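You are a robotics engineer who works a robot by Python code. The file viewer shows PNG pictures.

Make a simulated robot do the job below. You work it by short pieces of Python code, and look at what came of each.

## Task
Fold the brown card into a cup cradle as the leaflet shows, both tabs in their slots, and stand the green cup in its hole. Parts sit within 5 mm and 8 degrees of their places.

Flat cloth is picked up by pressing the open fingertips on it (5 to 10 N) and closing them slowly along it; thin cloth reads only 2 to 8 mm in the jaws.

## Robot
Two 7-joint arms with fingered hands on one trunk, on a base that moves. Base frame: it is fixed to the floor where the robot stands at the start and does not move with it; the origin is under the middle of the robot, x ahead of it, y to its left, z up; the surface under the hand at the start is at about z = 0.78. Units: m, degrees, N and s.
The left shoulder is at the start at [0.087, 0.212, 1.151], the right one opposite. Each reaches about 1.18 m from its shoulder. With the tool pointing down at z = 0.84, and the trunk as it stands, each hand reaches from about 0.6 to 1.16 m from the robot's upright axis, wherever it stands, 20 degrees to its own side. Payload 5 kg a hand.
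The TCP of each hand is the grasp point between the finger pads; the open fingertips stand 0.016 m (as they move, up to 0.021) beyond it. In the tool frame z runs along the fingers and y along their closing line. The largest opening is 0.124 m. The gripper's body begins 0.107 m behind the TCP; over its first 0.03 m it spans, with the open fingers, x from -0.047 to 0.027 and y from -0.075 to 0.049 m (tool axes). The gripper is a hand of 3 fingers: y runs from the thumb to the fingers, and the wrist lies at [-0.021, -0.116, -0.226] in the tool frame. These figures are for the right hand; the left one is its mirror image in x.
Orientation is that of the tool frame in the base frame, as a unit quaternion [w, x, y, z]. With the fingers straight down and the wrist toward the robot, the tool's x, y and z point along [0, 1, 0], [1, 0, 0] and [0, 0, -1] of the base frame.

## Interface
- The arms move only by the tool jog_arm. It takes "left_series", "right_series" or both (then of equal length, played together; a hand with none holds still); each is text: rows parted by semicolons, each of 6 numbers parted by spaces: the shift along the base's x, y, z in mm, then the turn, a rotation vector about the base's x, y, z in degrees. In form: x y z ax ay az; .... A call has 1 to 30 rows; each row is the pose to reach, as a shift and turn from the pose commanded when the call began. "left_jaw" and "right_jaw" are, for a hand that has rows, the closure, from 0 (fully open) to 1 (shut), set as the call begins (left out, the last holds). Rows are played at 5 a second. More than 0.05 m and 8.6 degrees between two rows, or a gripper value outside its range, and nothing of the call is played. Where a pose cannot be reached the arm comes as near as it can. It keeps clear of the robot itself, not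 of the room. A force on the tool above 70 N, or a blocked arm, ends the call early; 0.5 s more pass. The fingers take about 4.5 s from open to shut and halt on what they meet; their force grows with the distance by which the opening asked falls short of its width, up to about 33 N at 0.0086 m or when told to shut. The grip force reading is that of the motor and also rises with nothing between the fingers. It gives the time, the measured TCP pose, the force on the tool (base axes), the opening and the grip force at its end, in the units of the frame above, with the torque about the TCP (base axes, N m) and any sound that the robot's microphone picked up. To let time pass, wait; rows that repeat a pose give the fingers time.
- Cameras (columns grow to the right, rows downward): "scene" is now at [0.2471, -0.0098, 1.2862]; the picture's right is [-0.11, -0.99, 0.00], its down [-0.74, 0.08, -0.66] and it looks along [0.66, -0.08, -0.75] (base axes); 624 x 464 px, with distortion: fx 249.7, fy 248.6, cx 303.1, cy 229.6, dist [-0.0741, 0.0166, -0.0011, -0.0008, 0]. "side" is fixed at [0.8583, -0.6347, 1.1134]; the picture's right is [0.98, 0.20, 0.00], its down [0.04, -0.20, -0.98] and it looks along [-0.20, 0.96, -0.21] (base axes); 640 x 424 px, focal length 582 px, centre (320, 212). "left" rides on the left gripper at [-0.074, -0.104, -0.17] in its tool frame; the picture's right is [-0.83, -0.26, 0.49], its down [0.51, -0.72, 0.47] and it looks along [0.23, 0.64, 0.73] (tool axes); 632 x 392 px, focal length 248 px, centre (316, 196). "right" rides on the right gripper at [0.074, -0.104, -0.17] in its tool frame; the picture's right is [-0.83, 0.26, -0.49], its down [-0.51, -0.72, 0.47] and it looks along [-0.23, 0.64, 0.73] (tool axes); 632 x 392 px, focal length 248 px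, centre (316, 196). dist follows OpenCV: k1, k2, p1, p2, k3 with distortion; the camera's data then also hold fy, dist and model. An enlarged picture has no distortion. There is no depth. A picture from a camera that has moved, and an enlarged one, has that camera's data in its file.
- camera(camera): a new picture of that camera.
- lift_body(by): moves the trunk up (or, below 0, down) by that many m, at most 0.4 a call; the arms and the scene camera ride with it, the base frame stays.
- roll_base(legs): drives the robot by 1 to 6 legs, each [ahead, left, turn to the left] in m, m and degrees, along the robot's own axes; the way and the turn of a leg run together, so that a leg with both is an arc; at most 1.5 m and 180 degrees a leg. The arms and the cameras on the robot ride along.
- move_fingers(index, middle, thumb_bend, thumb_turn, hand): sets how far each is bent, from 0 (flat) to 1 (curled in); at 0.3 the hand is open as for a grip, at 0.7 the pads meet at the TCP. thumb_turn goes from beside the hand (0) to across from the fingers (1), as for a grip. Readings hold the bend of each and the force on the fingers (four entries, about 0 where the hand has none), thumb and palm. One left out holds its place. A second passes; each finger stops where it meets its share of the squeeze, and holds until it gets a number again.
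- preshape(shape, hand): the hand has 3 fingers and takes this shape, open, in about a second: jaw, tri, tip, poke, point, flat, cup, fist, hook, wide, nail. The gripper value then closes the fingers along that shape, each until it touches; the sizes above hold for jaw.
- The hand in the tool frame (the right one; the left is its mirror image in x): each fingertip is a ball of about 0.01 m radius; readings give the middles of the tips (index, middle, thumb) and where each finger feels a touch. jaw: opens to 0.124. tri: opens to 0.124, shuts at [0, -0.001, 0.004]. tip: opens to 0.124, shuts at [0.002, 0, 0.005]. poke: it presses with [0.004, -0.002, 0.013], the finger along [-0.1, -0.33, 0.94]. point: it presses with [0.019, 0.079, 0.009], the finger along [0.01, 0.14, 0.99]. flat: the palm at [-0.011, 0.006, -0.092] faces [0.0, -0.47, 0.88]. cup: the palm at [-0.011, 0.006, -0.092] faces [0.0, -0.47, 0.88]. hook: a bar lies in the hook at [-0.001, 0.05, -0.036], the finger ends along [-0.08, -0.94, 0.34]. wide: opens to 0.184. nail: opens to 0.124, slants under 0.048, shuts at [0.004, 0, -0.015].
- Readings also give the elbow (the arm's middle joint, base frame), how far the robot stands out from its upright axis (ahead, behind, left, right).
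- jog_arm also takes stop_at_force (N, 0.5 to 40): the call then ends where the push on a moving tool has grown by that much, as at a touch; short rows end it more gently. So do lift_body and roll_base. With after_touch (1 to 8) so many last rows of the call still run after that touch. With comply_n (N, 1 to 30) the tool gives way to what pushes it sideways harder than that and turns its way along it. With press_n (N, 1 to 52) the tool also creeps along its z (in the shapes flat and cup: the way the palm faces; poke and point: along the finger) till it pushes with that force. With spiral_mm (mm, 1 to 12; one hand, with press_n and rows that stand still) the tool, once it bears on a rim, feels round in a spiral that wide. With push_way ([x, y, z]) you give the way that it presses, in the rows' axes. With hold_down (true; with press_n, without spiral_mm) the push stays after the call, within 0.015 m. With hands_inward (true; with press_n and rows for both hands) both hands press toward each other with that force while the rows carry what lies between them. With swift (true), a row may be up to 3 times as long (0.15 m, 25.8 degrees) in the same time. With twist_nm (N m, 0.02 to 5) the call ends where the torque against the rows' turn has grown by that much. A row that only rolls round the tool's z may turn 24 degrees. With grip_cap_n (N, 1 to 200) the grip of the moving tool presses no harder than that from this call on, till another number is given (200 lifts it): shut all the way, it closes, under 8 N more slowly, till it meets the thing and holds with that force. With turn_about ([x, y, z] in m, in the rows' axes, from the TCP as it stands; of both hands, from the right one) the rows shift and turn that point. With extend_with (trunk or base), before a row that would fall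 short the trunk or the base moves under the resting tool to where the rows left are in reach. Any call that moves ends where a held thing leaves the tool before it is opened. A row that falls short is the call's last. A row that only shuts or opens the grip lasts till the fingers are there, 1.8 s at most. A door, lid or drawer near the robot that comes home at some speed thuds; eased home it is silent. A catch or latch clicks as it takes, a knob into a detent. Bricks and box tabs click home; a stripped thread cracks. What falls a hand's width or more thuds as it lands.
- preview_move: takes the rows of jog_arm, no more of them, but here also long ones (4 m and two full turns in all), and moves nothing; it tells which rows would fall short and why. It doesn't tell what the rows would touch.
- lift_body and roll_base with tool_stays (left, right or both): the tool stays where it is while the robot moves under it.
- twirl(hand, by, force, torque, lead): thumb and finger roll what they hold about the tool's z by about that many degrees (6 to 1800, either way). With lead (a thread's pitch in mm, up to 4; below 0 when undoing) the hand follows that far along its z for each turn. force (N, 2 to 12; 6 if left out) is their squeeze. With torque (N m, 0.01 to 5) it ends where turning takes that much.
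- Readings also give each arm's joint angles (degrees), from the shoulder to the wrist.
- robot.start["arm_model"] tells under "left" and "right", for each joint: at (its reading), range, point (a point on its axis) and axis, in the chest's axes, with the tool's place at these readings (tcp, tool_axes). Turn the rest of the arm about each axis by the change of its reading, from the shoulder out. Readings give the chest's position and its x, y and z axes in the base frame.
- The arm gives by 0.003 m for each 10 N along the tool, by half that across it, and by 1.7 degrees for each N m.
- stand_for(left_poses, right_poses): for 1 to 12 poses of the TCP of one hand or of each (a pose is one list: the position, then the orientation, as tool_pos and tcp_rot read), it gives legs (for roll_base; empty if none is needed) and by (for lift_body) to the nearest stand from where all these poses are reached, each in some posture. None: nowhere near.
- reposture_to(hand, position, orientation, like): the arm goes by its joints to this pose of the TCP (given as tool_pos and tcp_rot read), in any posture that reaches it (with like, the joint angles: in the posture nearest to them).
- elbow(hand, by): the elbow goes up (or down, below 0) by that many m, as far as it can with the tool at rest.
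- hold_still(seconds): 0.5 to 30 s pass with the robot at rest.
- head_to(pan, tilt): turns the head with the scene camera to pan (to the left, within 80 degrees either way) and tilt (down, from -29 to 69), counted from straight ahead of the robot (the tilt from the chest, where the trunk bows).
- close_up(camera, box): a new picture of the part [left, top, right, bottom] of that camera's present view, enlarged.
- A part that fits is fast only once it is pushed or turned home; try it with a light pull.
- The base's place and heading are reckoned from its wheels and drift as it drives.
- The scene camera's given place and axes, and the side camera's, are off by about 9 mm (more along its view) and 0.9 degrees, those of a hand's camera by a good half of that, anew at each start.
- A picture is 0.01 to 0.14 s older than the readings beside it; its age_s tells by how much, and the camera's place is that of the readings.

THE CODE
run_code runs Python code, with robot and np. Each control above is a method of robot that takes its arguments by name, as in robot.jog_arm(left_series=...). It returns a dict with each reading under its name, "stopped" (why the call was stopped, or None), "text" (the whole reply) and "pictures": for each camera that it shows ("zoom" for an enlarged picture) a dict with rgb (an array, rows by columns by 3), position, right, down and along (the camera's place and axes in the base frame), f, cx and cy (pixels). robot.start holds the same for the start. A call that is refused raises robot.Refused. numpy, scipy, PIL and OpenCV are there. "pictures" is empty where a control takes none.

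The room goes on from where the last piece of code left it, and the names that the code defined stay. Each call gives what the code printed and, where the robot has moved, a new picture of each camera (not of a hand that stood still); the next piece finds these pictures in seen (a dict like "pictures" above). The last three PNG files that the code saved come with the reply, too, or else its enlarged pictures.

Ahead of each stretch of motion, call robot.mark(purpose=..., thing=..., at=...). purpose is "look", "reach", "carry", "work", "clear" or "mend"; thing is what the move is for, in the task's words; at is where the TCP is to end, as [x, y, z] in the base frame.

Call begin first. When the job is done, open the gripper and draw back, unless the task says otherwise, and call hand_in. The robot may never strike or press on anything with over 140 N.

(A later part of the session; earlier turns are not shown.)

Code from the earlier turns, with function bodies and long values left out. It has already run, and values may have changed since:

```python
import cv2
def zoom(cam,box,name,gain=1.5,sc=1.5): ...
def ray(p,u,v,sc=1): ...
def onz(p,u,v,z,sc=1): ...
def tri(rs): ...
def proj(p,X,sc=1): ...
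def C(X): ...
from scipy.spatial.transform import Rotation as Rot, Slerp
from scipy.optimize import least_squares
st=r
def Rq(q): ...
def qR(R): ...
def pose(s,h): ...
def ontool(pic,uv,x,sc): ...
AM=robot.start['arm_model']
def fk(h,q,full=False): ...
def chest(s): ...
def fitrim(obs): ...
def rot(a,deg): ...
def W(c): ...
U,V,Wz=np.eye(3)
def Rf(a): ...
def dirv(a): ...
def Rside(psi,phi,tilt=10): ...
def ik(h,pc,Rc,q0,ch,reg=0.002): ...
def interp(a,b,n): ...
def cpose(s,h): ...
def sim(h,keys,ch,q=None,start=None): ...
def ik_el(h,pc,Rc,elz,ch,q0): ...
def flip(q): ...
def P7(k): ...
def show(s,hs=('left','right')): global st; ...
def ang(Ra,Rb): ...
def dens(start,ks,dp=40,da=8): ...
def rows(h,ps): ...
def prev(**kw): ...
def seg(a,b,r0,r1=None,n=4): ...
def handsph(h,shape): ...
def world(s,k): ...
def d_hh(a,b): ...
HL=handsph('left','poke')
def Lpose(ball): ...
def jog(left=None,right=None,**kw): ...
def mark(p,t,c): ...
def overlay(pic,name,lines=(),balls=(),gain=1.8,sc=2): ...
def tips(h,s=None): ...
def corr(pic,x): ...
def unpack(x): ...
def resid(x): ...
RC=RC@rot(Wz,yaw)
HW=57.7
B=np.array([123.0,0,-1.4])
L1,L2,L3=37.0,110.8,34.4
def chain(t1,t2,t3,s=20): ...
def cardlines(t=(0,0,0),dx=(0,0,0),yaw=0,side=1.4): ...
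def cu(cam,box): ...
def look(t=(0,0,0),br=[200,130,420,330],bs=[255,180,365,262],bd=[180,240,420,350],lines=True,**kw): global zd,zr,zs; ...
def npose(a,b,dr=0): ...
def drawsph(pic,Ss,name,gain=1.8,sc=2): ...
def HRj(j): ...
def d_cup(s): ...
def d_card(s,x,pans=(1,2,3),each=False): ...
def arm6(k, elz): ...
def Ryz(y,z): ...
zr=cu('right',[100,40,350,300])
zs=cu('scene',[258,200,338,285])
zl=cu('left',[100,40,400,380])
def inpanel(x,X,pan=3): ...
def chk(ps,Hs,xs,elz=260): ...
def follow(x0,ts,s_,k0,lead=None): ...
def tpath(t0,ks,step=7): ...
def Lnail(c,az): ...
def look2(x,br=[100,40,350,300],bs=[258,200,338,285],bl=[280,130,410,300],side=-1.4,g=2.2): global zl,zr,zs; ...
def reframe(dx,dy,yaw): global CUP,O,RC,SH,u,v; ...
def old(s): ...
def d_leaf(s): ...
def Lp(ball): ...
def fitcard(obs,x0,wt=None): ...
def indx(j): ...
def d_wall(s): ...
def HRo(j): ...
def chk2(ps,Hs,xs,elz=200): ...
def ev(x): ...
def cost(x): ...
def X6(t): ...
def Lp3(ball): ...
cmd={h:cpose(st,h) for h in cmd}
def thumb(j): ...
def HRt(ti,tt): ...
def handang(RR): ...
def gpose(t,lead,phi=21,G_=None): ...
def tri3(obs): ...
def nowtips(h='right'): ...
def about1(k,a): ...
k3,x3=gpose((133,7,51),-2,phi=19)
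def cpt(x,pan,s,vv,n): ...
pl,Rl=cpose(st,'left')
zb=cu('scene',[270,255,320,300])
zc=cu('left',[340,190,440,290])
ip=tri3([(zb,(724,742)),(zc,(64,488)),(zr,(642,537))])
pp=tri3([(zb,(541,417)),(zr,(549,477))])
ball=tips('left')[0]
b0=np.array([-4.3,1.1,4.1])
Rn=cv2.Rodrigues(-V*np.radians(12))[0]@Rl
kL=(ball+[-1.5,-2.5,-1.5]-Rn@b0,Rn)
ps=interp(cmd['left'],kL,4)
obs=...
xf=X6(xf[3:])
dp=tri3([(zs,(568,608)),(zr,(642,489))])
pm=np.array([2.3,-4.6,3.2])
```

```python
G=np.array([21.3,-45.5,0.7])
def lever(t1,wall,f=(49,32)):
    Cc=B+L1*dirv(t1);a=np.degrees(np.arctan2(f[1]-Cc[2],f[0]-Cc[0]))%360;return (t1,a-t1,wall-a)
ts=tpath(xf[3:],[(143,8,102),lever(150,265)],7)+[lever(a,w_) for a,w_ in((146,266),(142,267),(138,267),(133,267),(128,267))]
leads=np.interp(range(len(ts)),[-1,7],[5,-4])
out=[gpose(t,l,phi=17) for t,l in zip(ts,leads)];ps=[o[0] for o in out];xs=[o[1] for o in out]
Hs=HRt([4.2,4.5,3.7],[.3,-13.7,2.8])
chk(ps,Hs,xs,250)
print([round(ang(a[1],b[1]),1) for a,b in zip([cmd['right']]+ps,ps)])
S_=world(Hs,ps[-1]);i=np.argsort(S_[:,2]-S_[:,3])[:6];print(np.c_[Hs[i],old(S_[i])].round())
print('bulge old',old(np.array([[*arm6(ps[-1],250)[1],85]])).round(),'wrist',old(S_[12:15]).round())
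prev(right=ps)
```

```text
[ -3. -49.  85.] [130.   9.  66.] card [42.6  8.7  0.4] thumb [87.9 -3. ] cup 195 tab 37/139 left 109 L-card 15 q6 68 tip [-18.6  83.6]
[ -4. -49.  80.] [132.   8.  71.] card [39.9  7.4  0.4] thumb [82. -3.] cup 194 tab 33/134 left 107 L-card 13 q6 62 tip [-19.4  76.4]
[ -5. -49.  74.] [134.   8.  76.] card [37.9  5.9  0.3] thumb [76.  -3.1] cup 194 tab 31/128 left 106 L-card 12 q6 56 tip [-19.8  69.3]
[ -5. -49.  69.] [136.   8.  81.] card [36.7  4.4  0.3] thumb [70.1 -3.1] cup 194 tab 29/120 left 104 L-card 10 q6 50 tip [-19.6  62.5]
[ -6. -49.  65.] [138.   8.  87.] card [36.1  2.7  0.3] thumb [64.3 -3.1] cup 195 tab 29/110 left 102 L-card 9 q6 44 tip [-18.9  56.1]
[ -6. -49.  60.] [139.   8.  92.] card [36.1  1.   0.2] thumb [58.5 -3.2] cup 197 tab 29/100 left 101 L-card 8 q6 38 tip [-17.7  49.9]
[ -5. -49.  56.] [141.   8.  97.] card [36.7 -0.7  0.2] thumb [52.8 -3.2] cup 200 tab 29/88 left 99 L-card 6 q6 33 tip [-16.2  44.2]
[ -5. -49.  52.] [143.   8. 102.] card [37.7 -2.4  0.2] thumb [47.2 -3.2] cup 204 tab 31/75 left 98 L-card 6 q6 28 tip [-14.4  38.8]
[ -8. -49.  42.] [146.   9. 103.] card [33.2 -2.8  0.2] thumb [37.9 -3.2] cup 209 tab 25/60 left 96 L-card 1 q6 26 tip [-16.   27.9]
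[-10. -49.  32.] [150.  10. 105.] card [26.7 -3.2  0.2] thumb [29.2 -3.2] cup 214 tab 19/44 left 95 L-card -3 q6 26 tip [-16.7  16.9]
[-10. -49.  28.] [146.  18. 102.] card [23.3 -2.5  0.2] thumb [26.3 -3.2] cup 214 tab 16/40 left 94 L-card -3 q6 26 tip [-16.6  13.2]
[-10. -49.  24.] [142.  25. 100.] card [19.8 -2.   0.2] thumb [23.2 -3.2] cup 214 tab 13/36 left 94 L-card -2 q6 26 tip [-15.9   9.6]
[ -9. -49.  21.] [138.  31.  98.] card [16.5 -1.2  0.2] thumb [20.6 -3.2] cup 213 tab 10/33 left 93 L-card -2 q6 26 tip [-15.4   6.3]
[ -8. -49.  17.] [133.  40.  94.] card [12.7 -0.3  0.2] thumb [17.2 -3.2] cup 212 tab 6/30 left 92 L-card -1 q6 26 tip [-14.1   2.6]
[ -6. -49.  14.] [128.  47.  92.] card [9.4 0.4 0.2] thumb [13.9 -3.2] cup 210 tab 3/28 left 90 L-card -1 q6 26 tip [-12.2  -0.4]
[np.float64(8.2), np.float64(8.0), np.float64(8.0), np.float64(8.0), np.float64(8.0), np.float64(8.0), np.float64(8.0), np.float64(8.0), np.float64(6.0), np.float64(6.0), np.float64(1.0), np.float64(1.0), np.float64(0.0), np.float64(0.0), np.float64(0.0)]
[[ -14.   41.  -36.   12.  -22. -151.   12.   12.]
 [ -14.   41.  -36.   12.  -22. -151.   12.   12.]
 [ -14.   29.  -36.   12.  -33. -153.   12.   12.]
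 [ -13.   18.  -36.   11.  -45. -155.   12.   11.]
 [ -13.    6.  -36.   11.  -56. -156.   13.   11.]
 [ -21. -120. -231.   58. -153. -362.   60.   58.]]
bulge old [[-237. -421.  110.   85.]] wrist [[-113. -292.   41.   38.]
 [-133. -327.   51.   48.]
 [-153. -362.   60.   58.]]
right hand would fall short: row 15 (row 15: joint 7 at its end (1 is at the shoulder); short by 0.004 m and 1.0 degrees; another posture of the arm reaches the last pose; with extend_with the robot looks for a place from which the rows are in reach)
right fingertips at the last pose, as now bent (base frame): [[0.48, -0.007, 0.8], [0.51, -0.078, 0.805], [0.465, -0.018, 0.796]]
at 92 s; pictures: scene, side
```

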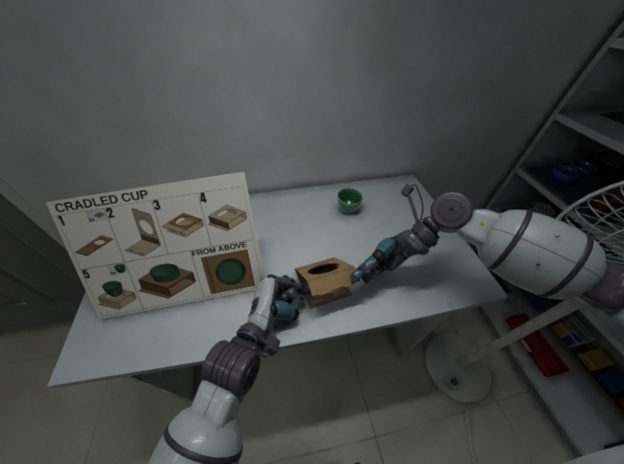

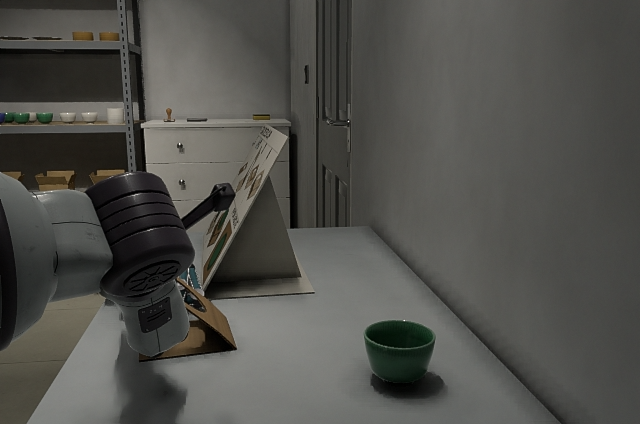

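```python
ts=tpath(xf[3:],[(143,8,99),lever(150,262)],7)+[lever(a,w_) for a,w_ in((146,264),(142,265),(138,266),(133,266),(128,266))]
n_=len(ts);leads=np.interp(range(n_),[-1,7],[5,-4]);phis=np.interp(range(n_),[-1,8,n_-2],[16,19,22])
out=[gpose(t,l,phi=f) for t,l,f in zip(ts,leads,phis)];ps=[o[0] for o in out];xs=[o[1] for o in out]
ts2=[(120,55,92),(110,66,92),(100,77,92),(90,88,92),(90,90,90),(90,92,88)]
out2=[gpose(t,-4,phi=23) for t in ts2]
chk(ps[7:]+[o[0] for o in out2],Hs,xs[7:]+[o[1] for o in out2],250)
print([round(float(ang(a[1],b[1])),1) for a,b in zip([cmd['right']]+ps,ps)])
prev(right=ps+[o[0] for o in out2]);print(AM['right']['range'])
```

```text
[ -6. -49.  52.] [143.   8.  99.] card [37.2 -2.1  0.2] thumb [48.3 -3.2] cup 203 tab 30/84 left 98 L-card 6 q6 30 tip [-16.2  39.4]
[ -9. -49.  42.] [146.   9. 100.] card [32.8 -2.6  0.2] thumb [39.  -3.2] cup 209 tab 24/69 left 97 L-card 1 q6 27 tip [-17.9  28.3]
[-11. -49.  32.] [150.  10. 102.] card [26.5 -3.1  0.2] thumb [30.4 -3.2] cup 214 tab 19/55 left 95 L-card -3 q6 25 tip [-18.7  17.1]
[-11. -49.  28.] [146.  18. 100.] card [23.1 -2.9  0.2] thumb [27.1 -3.2] cup 214 tab 17/52 left 95 L-card -3 q6 24 tip [-17.9  13.3]
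[-11. -49.  25.] [142.  25.  98.] card [19.6 -2.5  0.2] thumb [24.1 -3.2] cup 214 tab 15/49 left 94 L-card -2 q6 24 tip [-17.2   9.7]
[-10. -49.  21.] [138.  31.  97.] card [16.3 -2.2  0.2] thumb [21.  -3.2] cup 214 tab 12/47 left 93 L-card -2 q6 23 tip [-16.    6.3]
[ -8. -49.  18.] [133.  40.  93.] card [12.5 -1.5  0.2] thumb [17.7 -3.2] cup 212 tab 9/46 left 92 L-card -1 q6 23 tip [-14.7   2.6]
[ -6. -49.  15.] [128.  47.  91.] card [ 9.2 -0.8  0.2] thumb [14.4 -3.2] cup 211 tab 6/44 left 91 L-card -1 q6 23 tip [-12.8  -0.4]
[ -2. -49.  18.] [120  55  92] card [12.6 -1.4  0.2] thumb [12.9 -3.2] cup 206 tab 10/48 left 88 L-card 2 q6 22 tip [-7.8  3. ]
[  4. -49.  19.] [110  66  92] card [13.6 -1.4  0.2] thumb [10.  -3.2] cup 201 tab 11/47 left 86 L-card 5 q6 22 tip [-1.5  3.7]
[ 11. -49.  19.] [100  77  92] card [13.5 -1.4  0.2] thumb [ 7.5 -3.2] cup 195 tab 10/45 left 83 L-card 5 q6 22 tip [5.3 3.4]
[ 18. -49.  18.] [90 88 92] card [12.3 -1.4  0.2] thumb [ 5.8 -3.2] cup 189 tab 9/43 left 81 L-card 4 q6 22 tip [12.3  2.1]
[ 18. -49.  14.] [90 90 90] card [ 8.4 -0.9  0.2] thumb [ 1.9 -3.2] cup 189 tab 5/40 left 80 L-card 3 q6 22 tip [12.2 -1.8]
[ 18. -49.  10.] [90 92 88] card [ 4.5 -0.4  0.2] thumb [-2.  -3.2] cup 189 tab 1/37 left 80 L-card 1 q6 22 tip [12.3 -5.7]
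[7.8, 7.6, 7.6, 7.6, 7.6, 7.6, 7.6, 7.6, 6.0, 6.0, 2.1, 1.2, 1.2, 0.6, 0.0]
right hand would fall short: row 18, 19, 20, 21 (row 18: joint 7 at its end (1 is at the shoulder); short by 0.004 m and 1.0 degrees; another posture of the arm reaches the last pose; with extend_with the robot looks for a place from which the rows are in reach)
right fingertips at the last pose, as now bent (base frame): [[0.501, 0.004, 0.795], [0.529, -0.067, 0.808], [0.486, -0.007, 0.79]]
[[-66.0, 170.0], [-23.0, 147.0], [-147.0, 147.0], [2.0, 144.0], [-164.0, 164.0], [-115.0, 115.0], [-172.0, 172.0]]
at 92 s; pictures: scene, side
```

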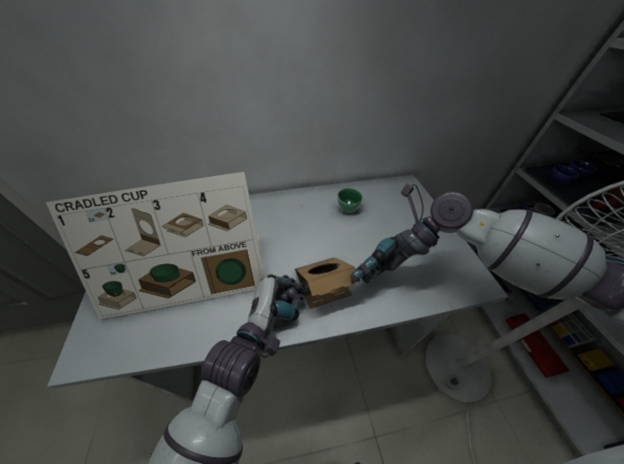

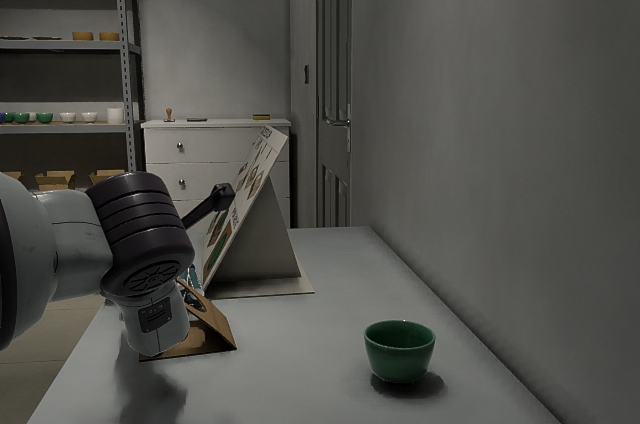

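```python
def fk(h,q):
    m=AM[h];Rm=np.eye(3);t=np.zeros(3);pts=[]
    for i in range(7):
        a=np.array(m['axis'][i]);pt=np.array(m['point'][i]);pts.append(Rm@pt+t)
        Ri=cv2.Rodrigues(a/np.linalg.norm(a)*np.radians(q[i]-m['at'][i]))[0];t=t+Rm@(pt-Ri@pt);Rm=Rm@Ri
    c0,cR=chest(st)
    return C(c0+cR@(Rm@np.array(m['tcp'])+t)),RC.T@cR@Rm@np.array(m['tool_axes']).T,np.array([C(c0+cR@p_) for p_ in pts])
q0=np.array(st['right_joint angles']);a_=fk('right',q0);print(a_[0].round(1),round(ang(a_[1],cmd['right'][1]),1),a_[2].round())
def ik(h,k,q0,elz=None):
    def res(q):
        p_,R_,P_=fk(h,q);return np.r_[p_-k[0],3*np.degrees(Rot.from_matrix(R_@k[1].T).as_rotvec()),0 if elz is None else P_[3][2]-elz,(q-q0)*1e-3]
    s_=least_squares(res,q0);return s_.x,np.abs(s_.fun[:7]).max()
q=q0.copy()
for k in ps+[o[0] for o in out2]:
    q,e=ik('right',k,q);print(q.round(),fk('right',q)[2][3].round())
for psi_l in(-4,2):
  k=gpose((90,90,90),psi_l,phi=23)[0]
  for elz in(150,200,250,300,350):
    q_,e=ik('right',k,q,elz);print(psi_l,elz,q_.round(),round(e,1))
```

```text
[ -1.7 -50.4  90.1] 0.4 [[-410.   62.  447.]
 [-422.  -21.  447.]
 [-423. -152.  389.]
 [-391. -454.  244.]
 [-252. -415.  223.]
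 [  12. -272.  214.]
 [   8. -230.  179.]]
[ 41.  66. -31. 117. -71.  66. -99.] [-405. -457.  248.]
[  38.   67.  -29.  119.  -73.   60. -105.] [-419. -459.  253.]
[  34.   68.  -27.  120.  -74.   55. -111.] [-432. -461.  256.]
[  30.   68.  -25.  121.  -74.   49. -118.] [-446. -461.  257.]
[  26.   68.  -22.  122.  -75.   44. -126.] [-459. -459.  256.]
[  21.   67.  -19.  122.  -74.   39. -134.] [-473. -455.  249.]
[  17.   65.  -16.  122.  -73.   36. -143.] [-490. -446.  235.]
[  13.   62.  -12.  122.  -72.   34. -153.] [-508. -431.  213.]
[  10.   58.   -9.  121.  -70.   34. -162.] [-527. -411.  189.]
[   7.   53.   -6.  120.  -69.   35. -172.] [-544. -387.  163.]
[   7.   52.   -6.  119.  -69.   35. -175.] [-548. -380.  156.]
[   7.   51.   -6.  119.  -69.   35. -176.] [-549. -377.  152.]
[   7.   51.   -6.  119.  -69.   35. -177.] [-550. -374.  149.]
[   7.   51.   -6.  119.  -70.   35. -177.] [-548. -375.  149.]
[   8.   51.   -6.  118.  -70.   35. -178.] [-547. -373.  147.]
[   8.   51.   -7.  119.  -71.   34. -177.] [-543. -376.  148.]
[   9.   50.   -7.  118.  -71.   35. -178.] [-540. -372.  142.]
[  10.   49.   -7.  117.  -71.   35. -179.] [-536. -368.  136.]
[  11.   48.   -7.  117.  -70.   35. -181.] [-532. -363.  129.]
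[  11.   48.   -7.  116.  -70.   36. -181.] [-532. -361.  127.]
[  11.   48.   -7.  116.  -70.   36. -182.] [-532. -359.  125.]
-4 150 [  12.   52.  -11.  116.  -65.   31. -184.] 0.0
-4 200 [  16.   61.  -21.  116.  -50.   23. -195.] 0.0
-4 250 [  26.   68.  -36.  116.  -25.   18. -217.] 0.0
-4 300 [  46.   74.  -61.  116.   11.   16. -249.] 0.0
-4 350 [  82.   76. -102.  116.   42.   21. -276.] 0.0
2 150 [  13.   52.  -11.  117.  -73.   34. -172.] 0.0
2 200 [  17.   61.  -20.  117.  -61.   26. -179.] 0.0
2 250 [  26.   68.  -35.  117.  -42.   18. -194.] 0.0
2 300 [  46.   74.  -59.  117.   -9.   14. -224.] 0.0
2 350 [  80.   76.  -98.  117.   31.   16. -260.] 0.0
at 92 s; pictures: none, as the robot has not moved
```

```python
pr,Rr=cpose(st,'right')
def cyl(c,r,h,k):
    L=[]
    for dx in(-h,h): L.append([k[0]+k[1]@(np.array(c)+[dx,r*np.cos(a),r*np.sin(a)]) for a in np.linspace(0,2*np.pi,25)])
    return L
L=cyl([-14,41,-36],9.5,11,(pr,Rr))+cyl([-13,6,-36],9,10,(pr,Rr))
zb=cu('scene',[335,255,385,292]);overlay(zb,'b.png',L,tips('right'),3)
zc=cu('left',[485,205,605,285]);overlay(zc,'c.png',L,tips('right'),4)
zd=cu('side',[110,290,250,380]);overlay(zd,'a.png',L+cardlines(xf[3:]),tips('right'),2.5)
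```

```text
at 92 s; pictures: b.png, c.png, a.png
```

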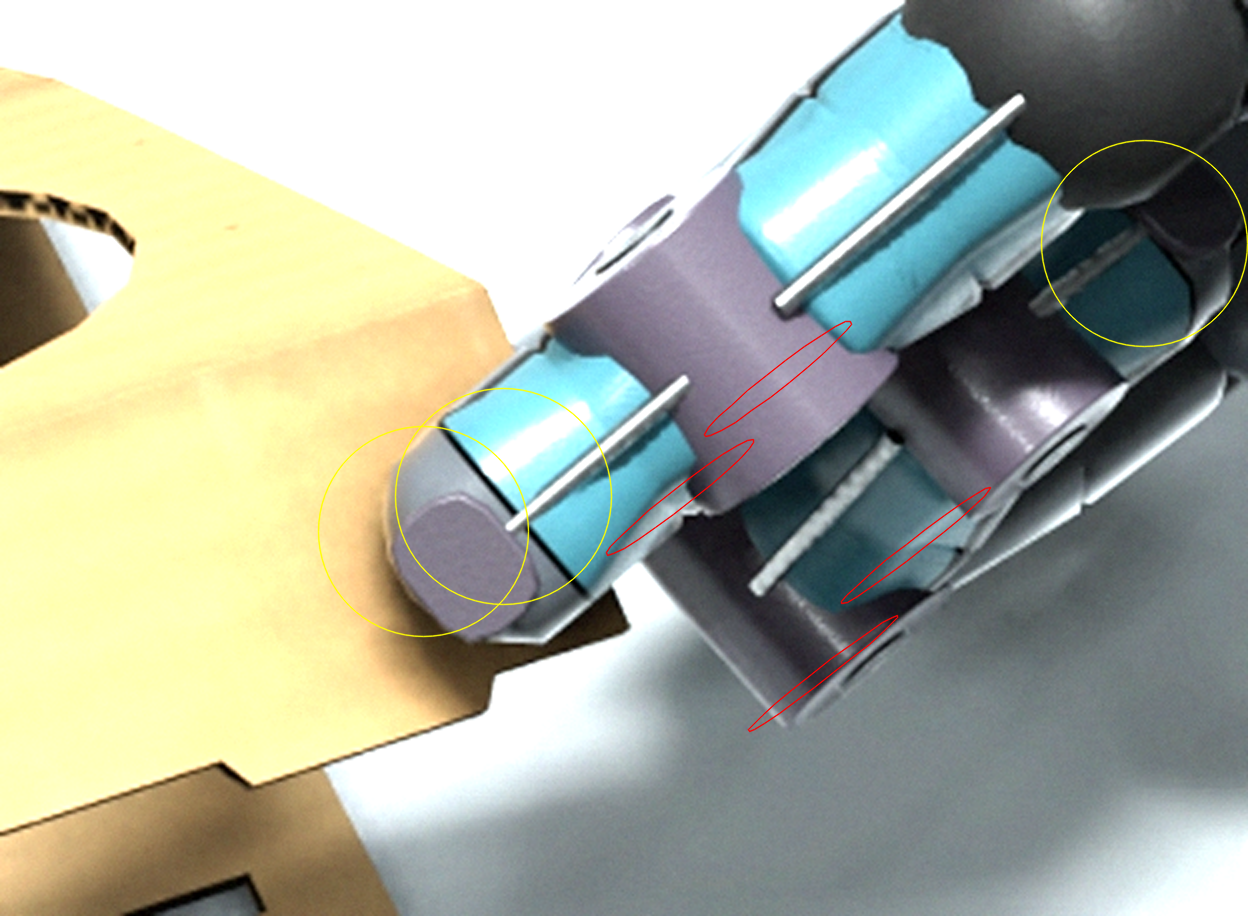

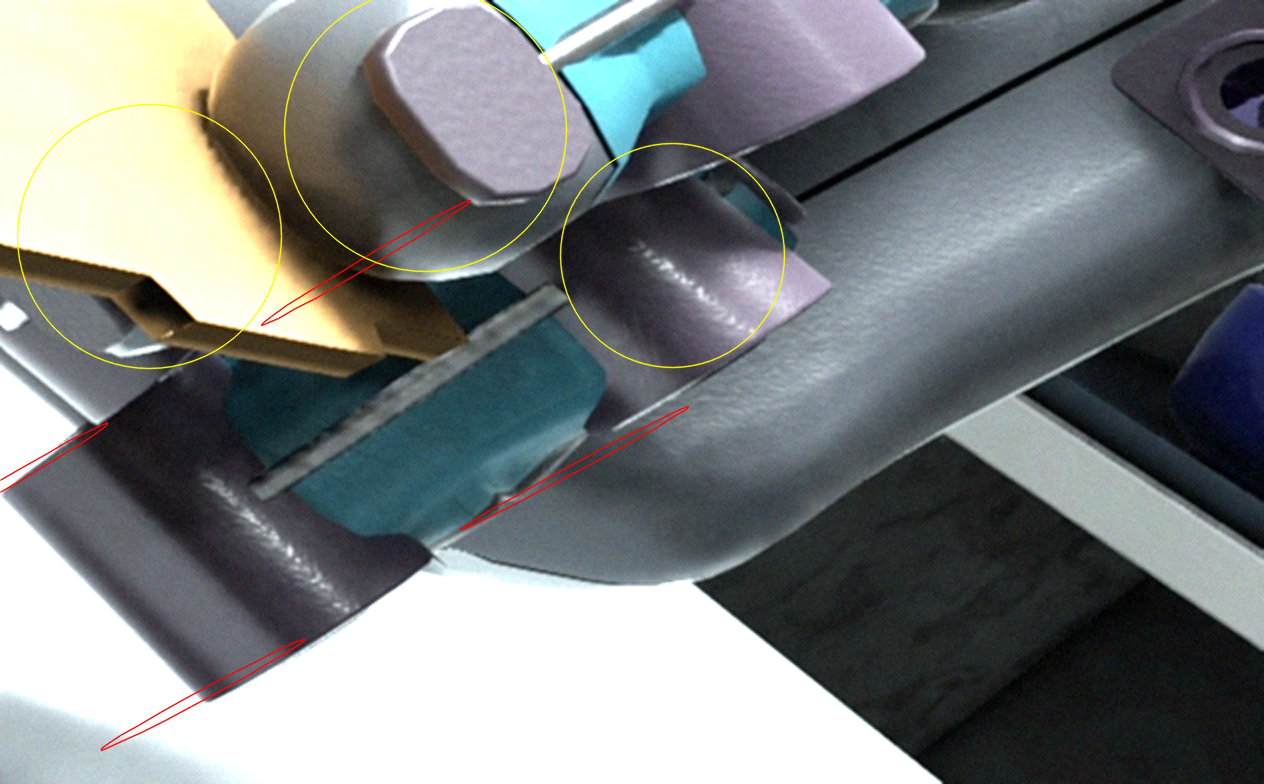

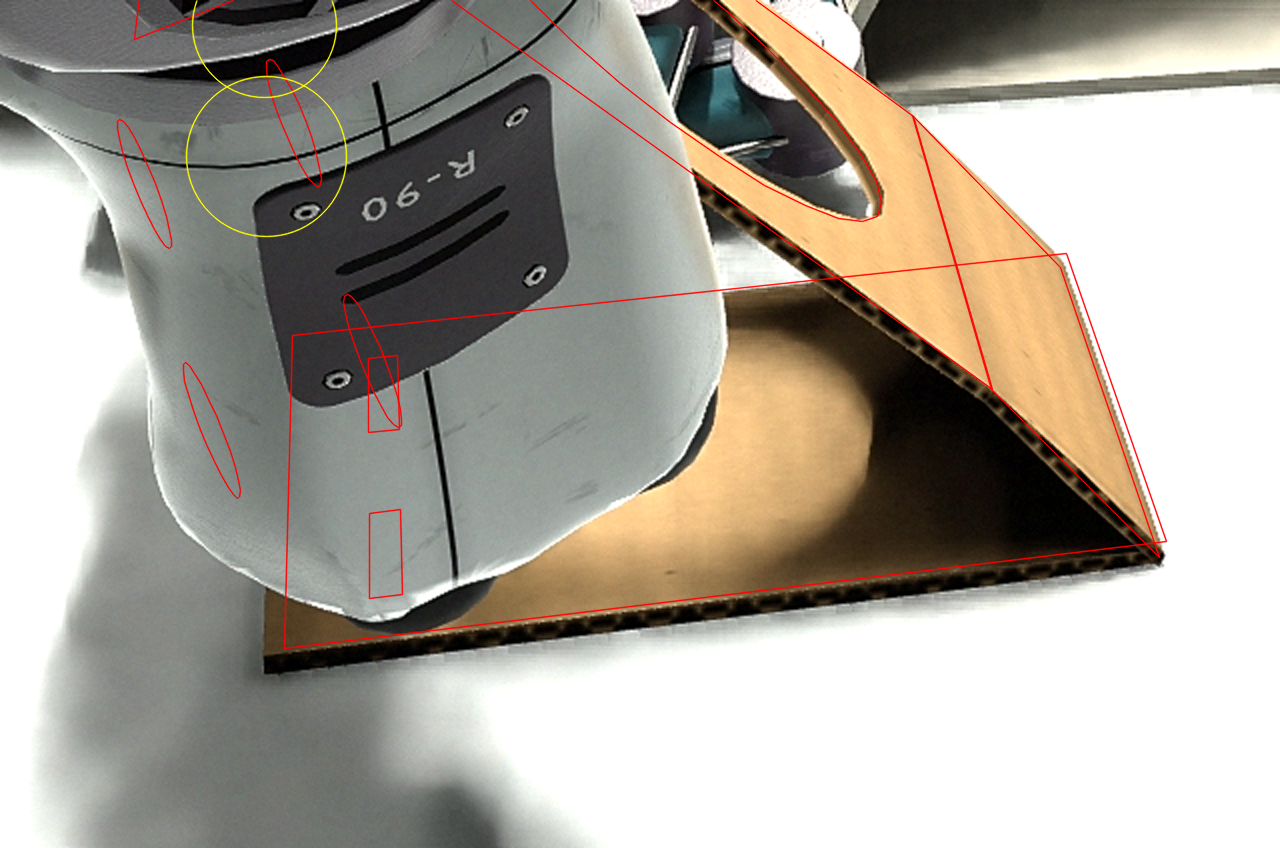

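```python
pipd=Rr.T@(tri3([(zb,(873,659)),(zc,(322,630))])-pr);dipd=Rr.T@(tri3([(zb,(1057,452)),(zc,(720,358))])-pr);print(pipd.round(1),dipd.round(1))
def knuck(k):
    return min((k[0]+k[1]@(c+[0,9.5*np.cos(a),9.5*np.sin(a)]))[2] for c in(pipd,dipd) for a in np.linspace(0,6.28,30))+3
def gp2(t,psi,phi,yw=0):
    R_=cv2.Rodrigues(Wz*np.radians(yw))[0]@Rside(psi,phi,0);return (cpt(X6(t),3,*G)-R_@pm,R_)
for psi,phi,yw in((270,23,0),(268,23,0),(268,27,0),(270,27,0),(270,23,5),(270,23,-5),(270,23,-10),(272,25,-5)):
    k=gp2((90,90,90),psi,phi,yw);S_=world(Hs,k)
    print(psi,phi,yw,'knuckle %.1f'%knuck(k),'wrist %.0f'%((S_[12:15,2]-S_[12:15,3]).min()+3),'top %.1f'%d_card(S_[:-4],X6((90,90,90)),(2,)),[ik('right',k,q,e)[0][6].round() for e in(60,100,150)])
```

```text
res [array([ -8., -12.]), array([11., 15.])]
res [array([-10., -14.]), array([15., 17.])]
[-26.2  29.5 -36.1] [-22.9  -4.3 -48.8]
270 23 0 knuckle 2.7 wrist 24 top 0.2 [np.float64(-170.0), np.float64(-172.0), np.float64(-176.0)]
268 23 0 knuckle 1.5 wrist 26 top 0.7 [np.float64(-167.0), np.float64(-169.0), np.float64(-172.0)]
268 27 0 knuckle 4.3 wrist 37 top -0.4 [np.float64(-165.0), np.float64(-165.0), np.float64(-167.0)]
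270 27 0 knuckle 5.5 wrist 35 top -1.0 [np.float64(-167.0), np.float64(-168.0), np.float64(-170.0)]
270 23 5 knuckle 2.7 wrist 24 top -0.1 [np.float64(-173.0), np.float64(-175.0), np.float64(-180.0)]
270 23 -5 knuckle 2.7 wrist 24 top 0.6 [np.float64(-167.0), np.float64(-167.0), np.float64(-171.0)]
270 23 -10 knuckle 2.7 wrist 24 top 1.1 [np.float64(-163.0), np.float64(-162.0), np.float64(-164.0)]
272 25 -5 knuckle 5.3 wrist 27 top -0.5 [np.float64(-168.0), np.float64(-168.0), np.float64(-171.0)]
at 92 s; pictures: none, as the robot has not moved
```

```python
ts=tpath(xf[3:],[(143,8,99),lever(150,262)],7)+[lever(a,w_) for a,w_ in((146,264),(142,265),(138,266),(133,266),(128,266))]
n_=len(ts);leads=np.interp(range(n_),[-1,7],[5,-3]);phis=np.interp(range(n_),[-1,8,n_-2],[16,19,25]);yws=np.interp(range(n_),[0,9],[0,-4])
ps=[gp2(t,sum(t)-l,f,y) for t,l,f,y in zip(ts,leads,phis,yws)]
print([round(float(ang(a[1],b[1])),1) for a,b in zip([cmd['right']]+ps,ps)],[round(float(knuck(k)),1) for k in ps[-4:]])
t_=robot.preview_move(right_series=rows('right',ps+[gp2(t,270,26,-4) for t in ts2]))['text'];print(t_)
if t_.startswith('every'):
    mark('work','brown card',ps[-1][0])
    s=jog(right=ps,stop_at_force=9)
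    look2(X6(ts[-1]),br=[100,20,400,300], bs=[235,215,385,335], bl=[280,130,560,392])
```

```text
[7.7, 7.5, 7.5, 7.5, 7.5, 7.5, 7.5, 7.5, 6.0, 6.1, 2.3, 1.6, 1.6, 1.2, 0.0] [12.6, 10.7, 7.8, 4.8]
every row is in reach
right fingertips at the last pose, as now bent (base frame): [[0.501, 0.003, 0.794], [0.525, -0.068, 0.812], [0.486, -0.007, 0.791]]
t 96.0 stopped: None
  > right joints allow a turn about the tool's z of: [0.0, 0.0]
left tcp [48.6 54.4  8.2] F [1.2 2.7 9.4] T [-0.22  0.09  0.03] open 0.0 grip 0.0 poke [0.74, 0.93, 1.0, 1.0] ff [18.8, 0.0, 0.0, 0.1, 0.0, 0.0]
   q [12.1, 14.0, -25.1, 126.9, 11.9, -32.8, 54.7] elbow [-445.  510.  -11.]
   tips tool [[-5.8, -7.7, -0.4], [12.9, -5.3, -57.3], [-8.5, -4.3, -50.0]] card [[40.2, 51.2, 11.7], [35.6, 109.4, 25.0], [34.8, 92.1, 39.5]]
    left_still pressing with 10
    left_touch [[0.001, -0.0072, 0.01], None, None]
right tcp [ -5.9 -51.5  17. ] F [-2.2 -2.8  1.7] T [ 0.23  0.08 -0.05] open 0.0037 grip 20.1 tip [0.71, 1.0, 0.67, 1.0] ff [19.8, 0.1, 0.0, 0.0, 17.0, 0.1]
   q [5.9, 54.2, -7.4, 121.3, -76.2, 28.3, -170.1] elbow [-550. -391.  169.]
   tips tool [[4.0, 3.5, 3.8], [-13.4, -3.0, -71.2], [0.6, -14.0, 2.3]] card [[-2.0, -46.6, 19.0], [-13.0, -121.5, 34.7], [-19.7, -48.3, 16.8]]
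    right_touch [[0.0043, -0.0029, 0.0032], None, [0.0006, -0.0067, 0.0034]]
    right joints allow a turn about the tool's z of [0.0, 0.0]
at 96 s; pictures: scene, right, side, a.png, b.png, c.png
```

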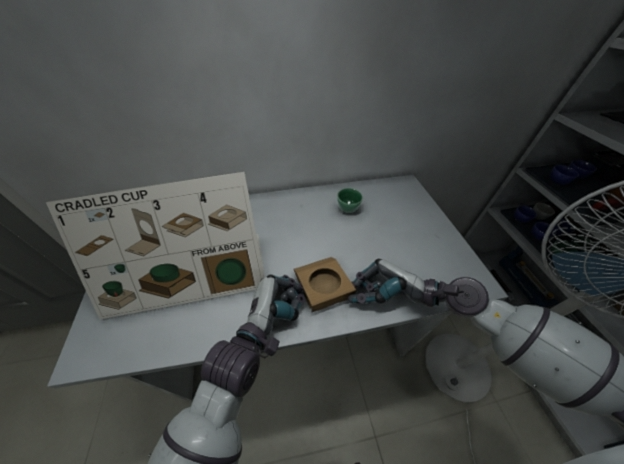

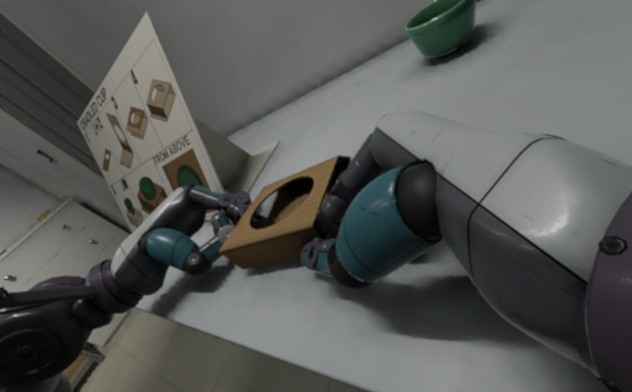

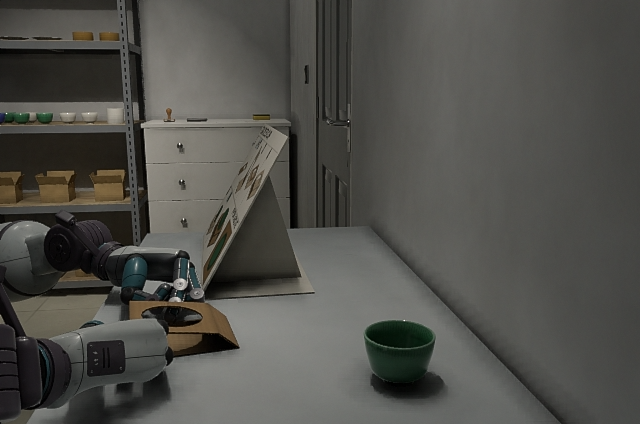

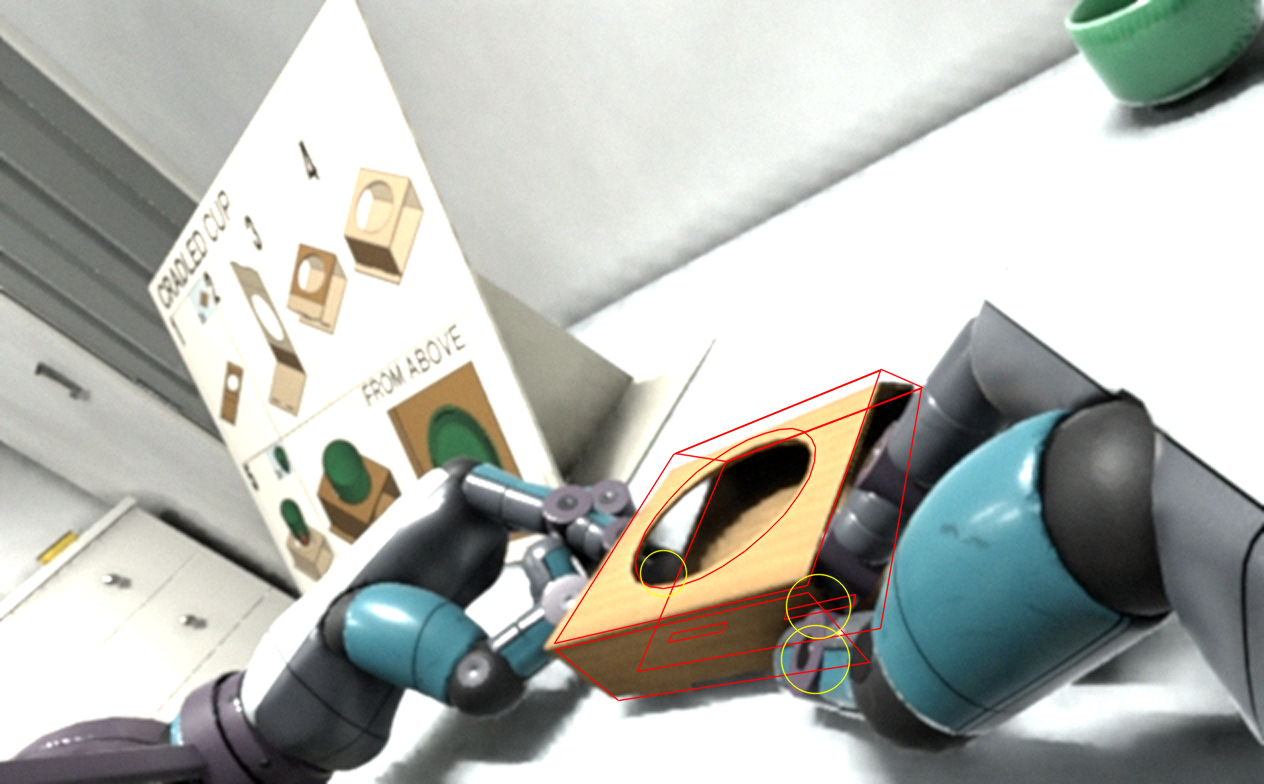

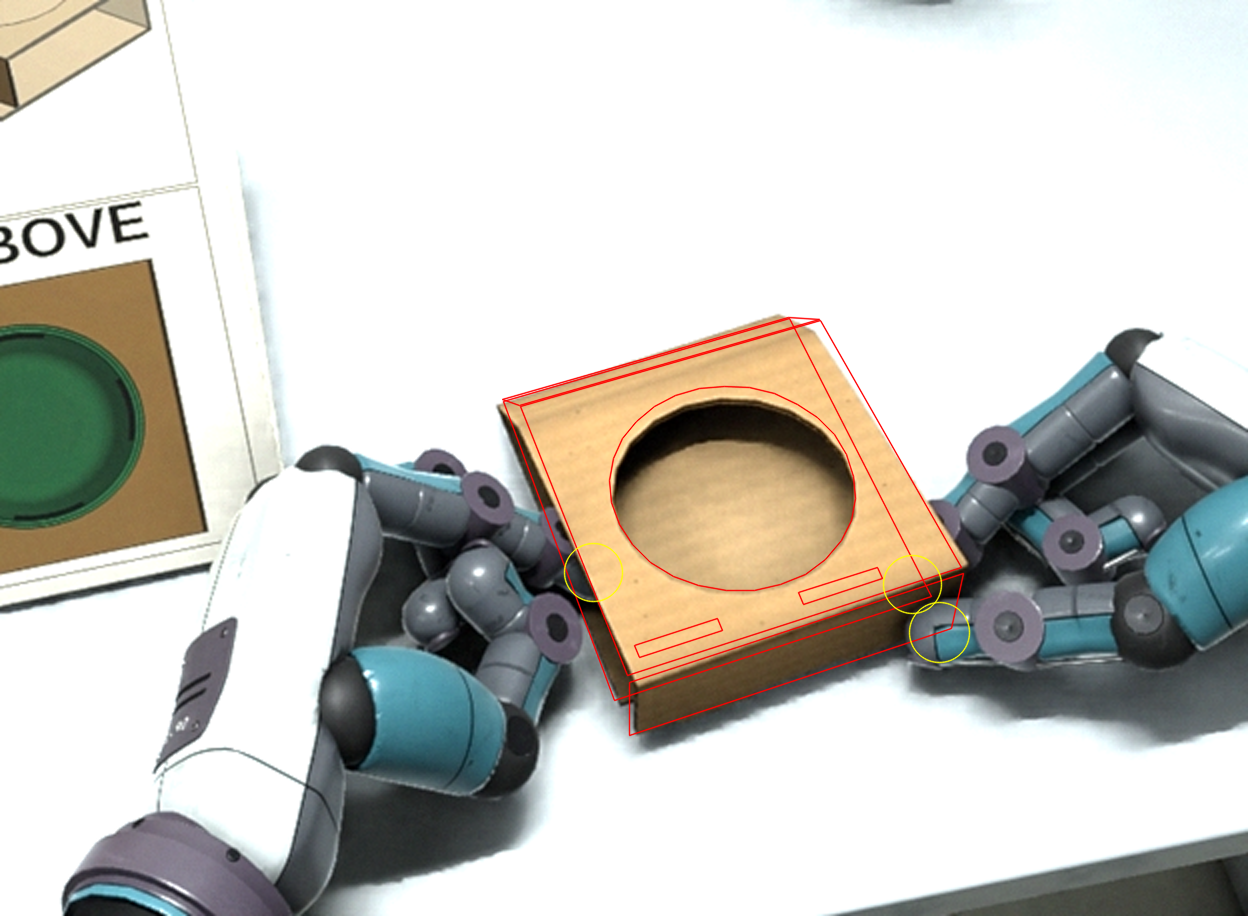

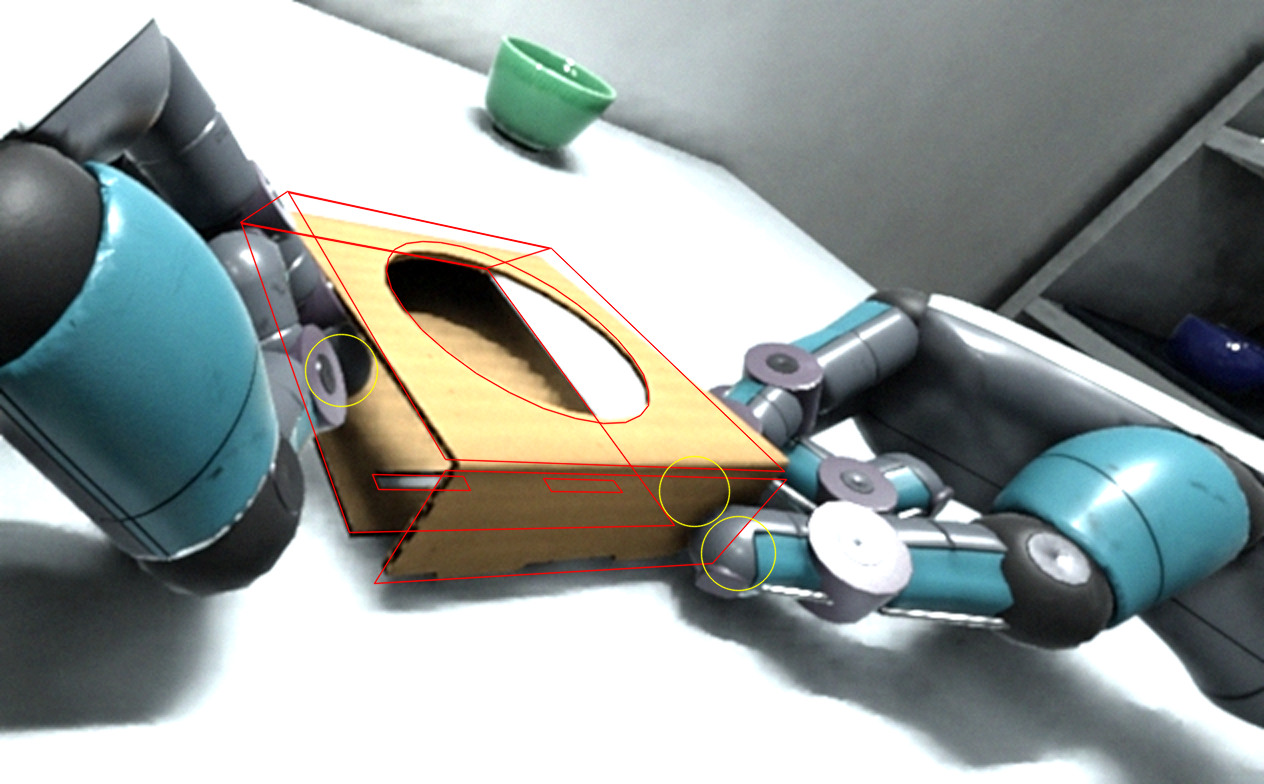

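```python
zd=cu('side',[115,285,250,375]);overlay(zd,'a.png',cardlines((136,34,98),side=-1.4),[],2.5)
zc=cu('left',[355,275,475,350]);overlay(zc,'c.png',[],[],5)
```

```text
at 96 s; pictures: a.png, c.png
```

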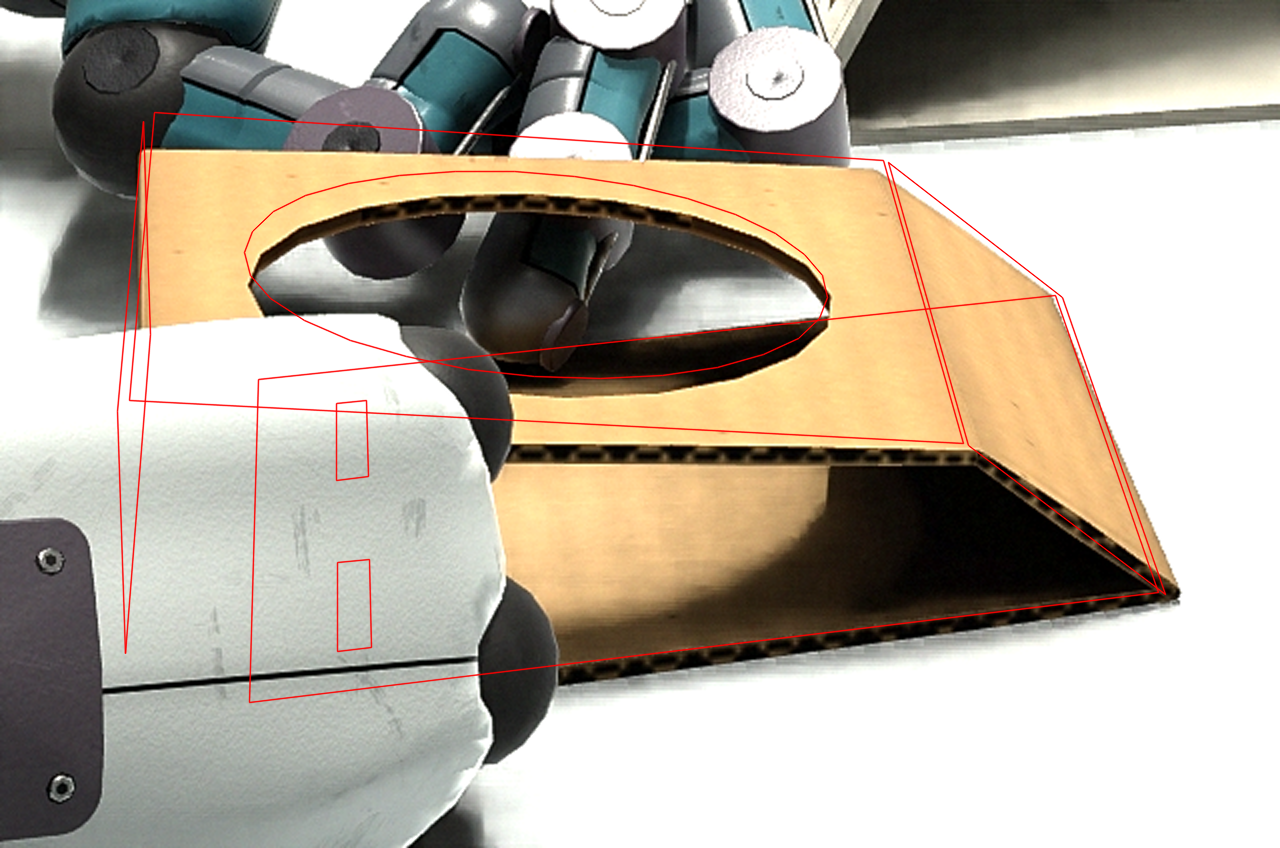

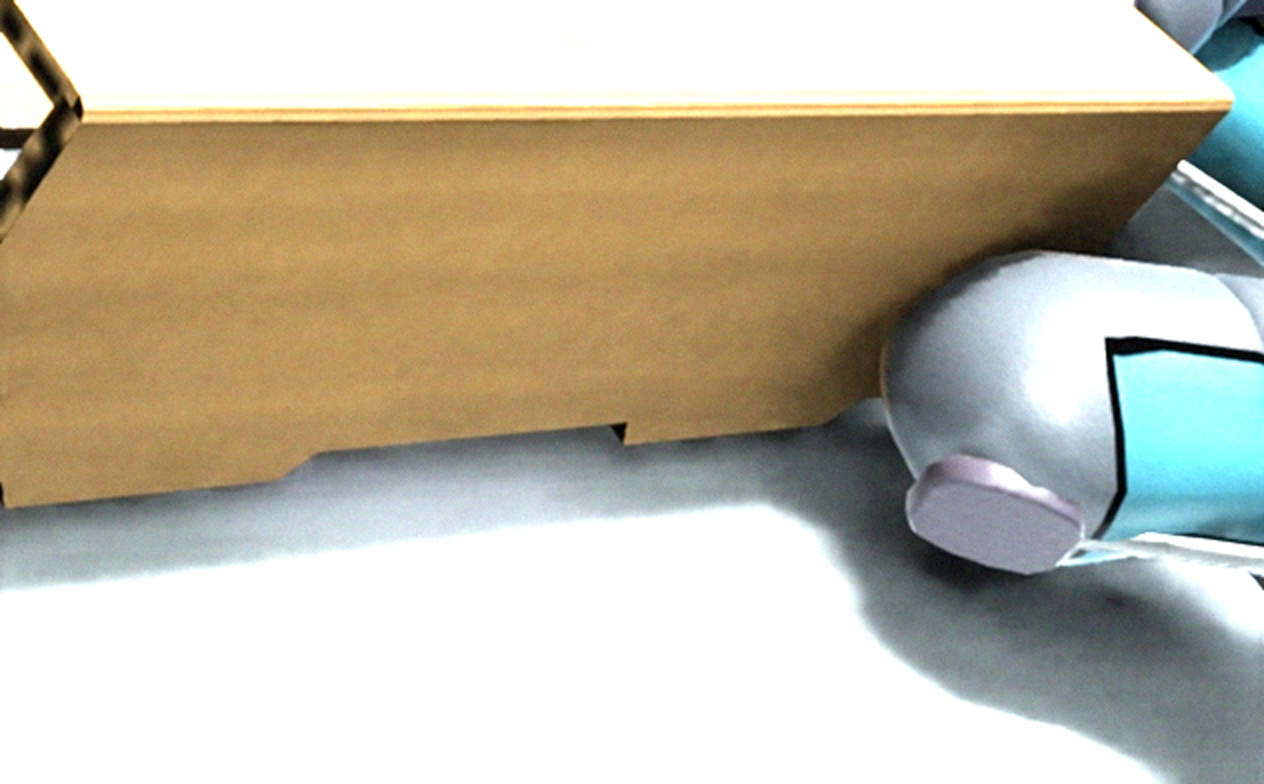

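```python
obs=[(zl,(351,531),(0,0,HW,1.4)),(zl,(458,468),(3,0,HW,-1.4)),(zl,(390,574),(3,L3,HW,-1.4)),(zl,(786,473),(3,0,-HW,-1.4)),(zl,(293,213),(2,0,HW,-1.4)),(zl,(537,255),(2,0,-HW,-1.4)),
(zs,(619,702),(0,0,HW,1.4)),(zs,(638,731),(3,L3,HW,-1.4)),(zs,(968,566),(3,0,-HW,-1.4)),(zs,(637,683),(3,0,HW,-1.4)),(zs,(498,405),(1,0,HW,-1.4)),(zs,(779,315),(1,0,-HW,-1.4)),(zs,(812,330),(2,0,-HW,-1.4)),
(zr,(876,383),(2,0,-HW,-1.4)),(zr,(546,650),(3,0,HW,-1.4)),(zr,(617,698),(3,L3,HW,-1.4)),
(zd,(1180,588),(1,0,-HW,-1.4)),(zd,(1053,298),(1,0,HW,-1.4)),(zd,(980,447),(2,0,-HW,-1.4)),(zd,(880,169),(2,0,HW,-1.4)),(zd,(146,150),(2,L2,HW,-1.4))]
xf=fitcard(obs,np.r_[0,0,0,136,36,98,0,0],[.02,.02,.02,.02,.02,.02,.5,.5])
print('tip',cpt(xf,3,37.4,30,0).round(1),cpt(xf,3,37.4,-30,0).round(1))
for b in tips('right')[[0,2]]: print(inpanel(xf,b,3).round(1))
print('pinch(cmd)',inpanel(xf,cmd['right'][0]+cmd['right'][1]@pm,3).round(1))
# free lengths
def fitL(obs,x0):
    global L1,L2,B
    keep=(L1,L2,B.copy())
    def res(y):
        global L1,L2,B
        L1,L2,B=y[-3],y[-2],np.array([y[-1],0,-1.4]);out=[]
        for pic,uv,a in obs:
            a=list(a)
            if a[0]==2 and a[1]>100:a[1]=L2
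            X=W(cpt(y[:8],*a));out+=list((proj(pic,X,2)-uv)/2/pic['f']*((X-pic['position'])@pic['along'])*1000)
        return np.r_[out,y[6:8]*.5]
    r=least_squares(res,np.r_[x0,keep[0],keep[1],keep[2][0]]);L1,L2,B=keep;print(r.x.round(1),r.fun.std())
fitL(obs,xf)
```

```text
card [  1.52  -1.04   1.9  136.07  35.81  99.08  -0.    -0.63] res [ 0.6  0.5  1.9  1.5 -0.6  0.7  1.9  0.4 -3.5 -2.   1.7  0.9 -0.3 -0.8 -1.1  0.1  0.3  0.6  0.6  0.8 -1.1 -1.  -0.8 -0.2  1.1 -0.2  2.2 -0.9  0.8
  0.8 -0.6 -0.3  0.8  0.3  0.5 -1.3  0.8 -0.5 -0.2 -2.   0.4 -1.6]
tip [-12.2  28.5   2.2] [-10.2 -31.5   1.6]
[ 20.  -45.2   8. ]
[ 21.9 -46.3  -9.8]
pinch(cmd) [ 23.2 -43.8  -1. ]
[  1.7  -1.2   2.  136.2  35.5  98.2  -0.   -0.3  36.  109.6 121.8] 1.0049476697464579
at 96 s; pictures: none, as the robot has not moved
```

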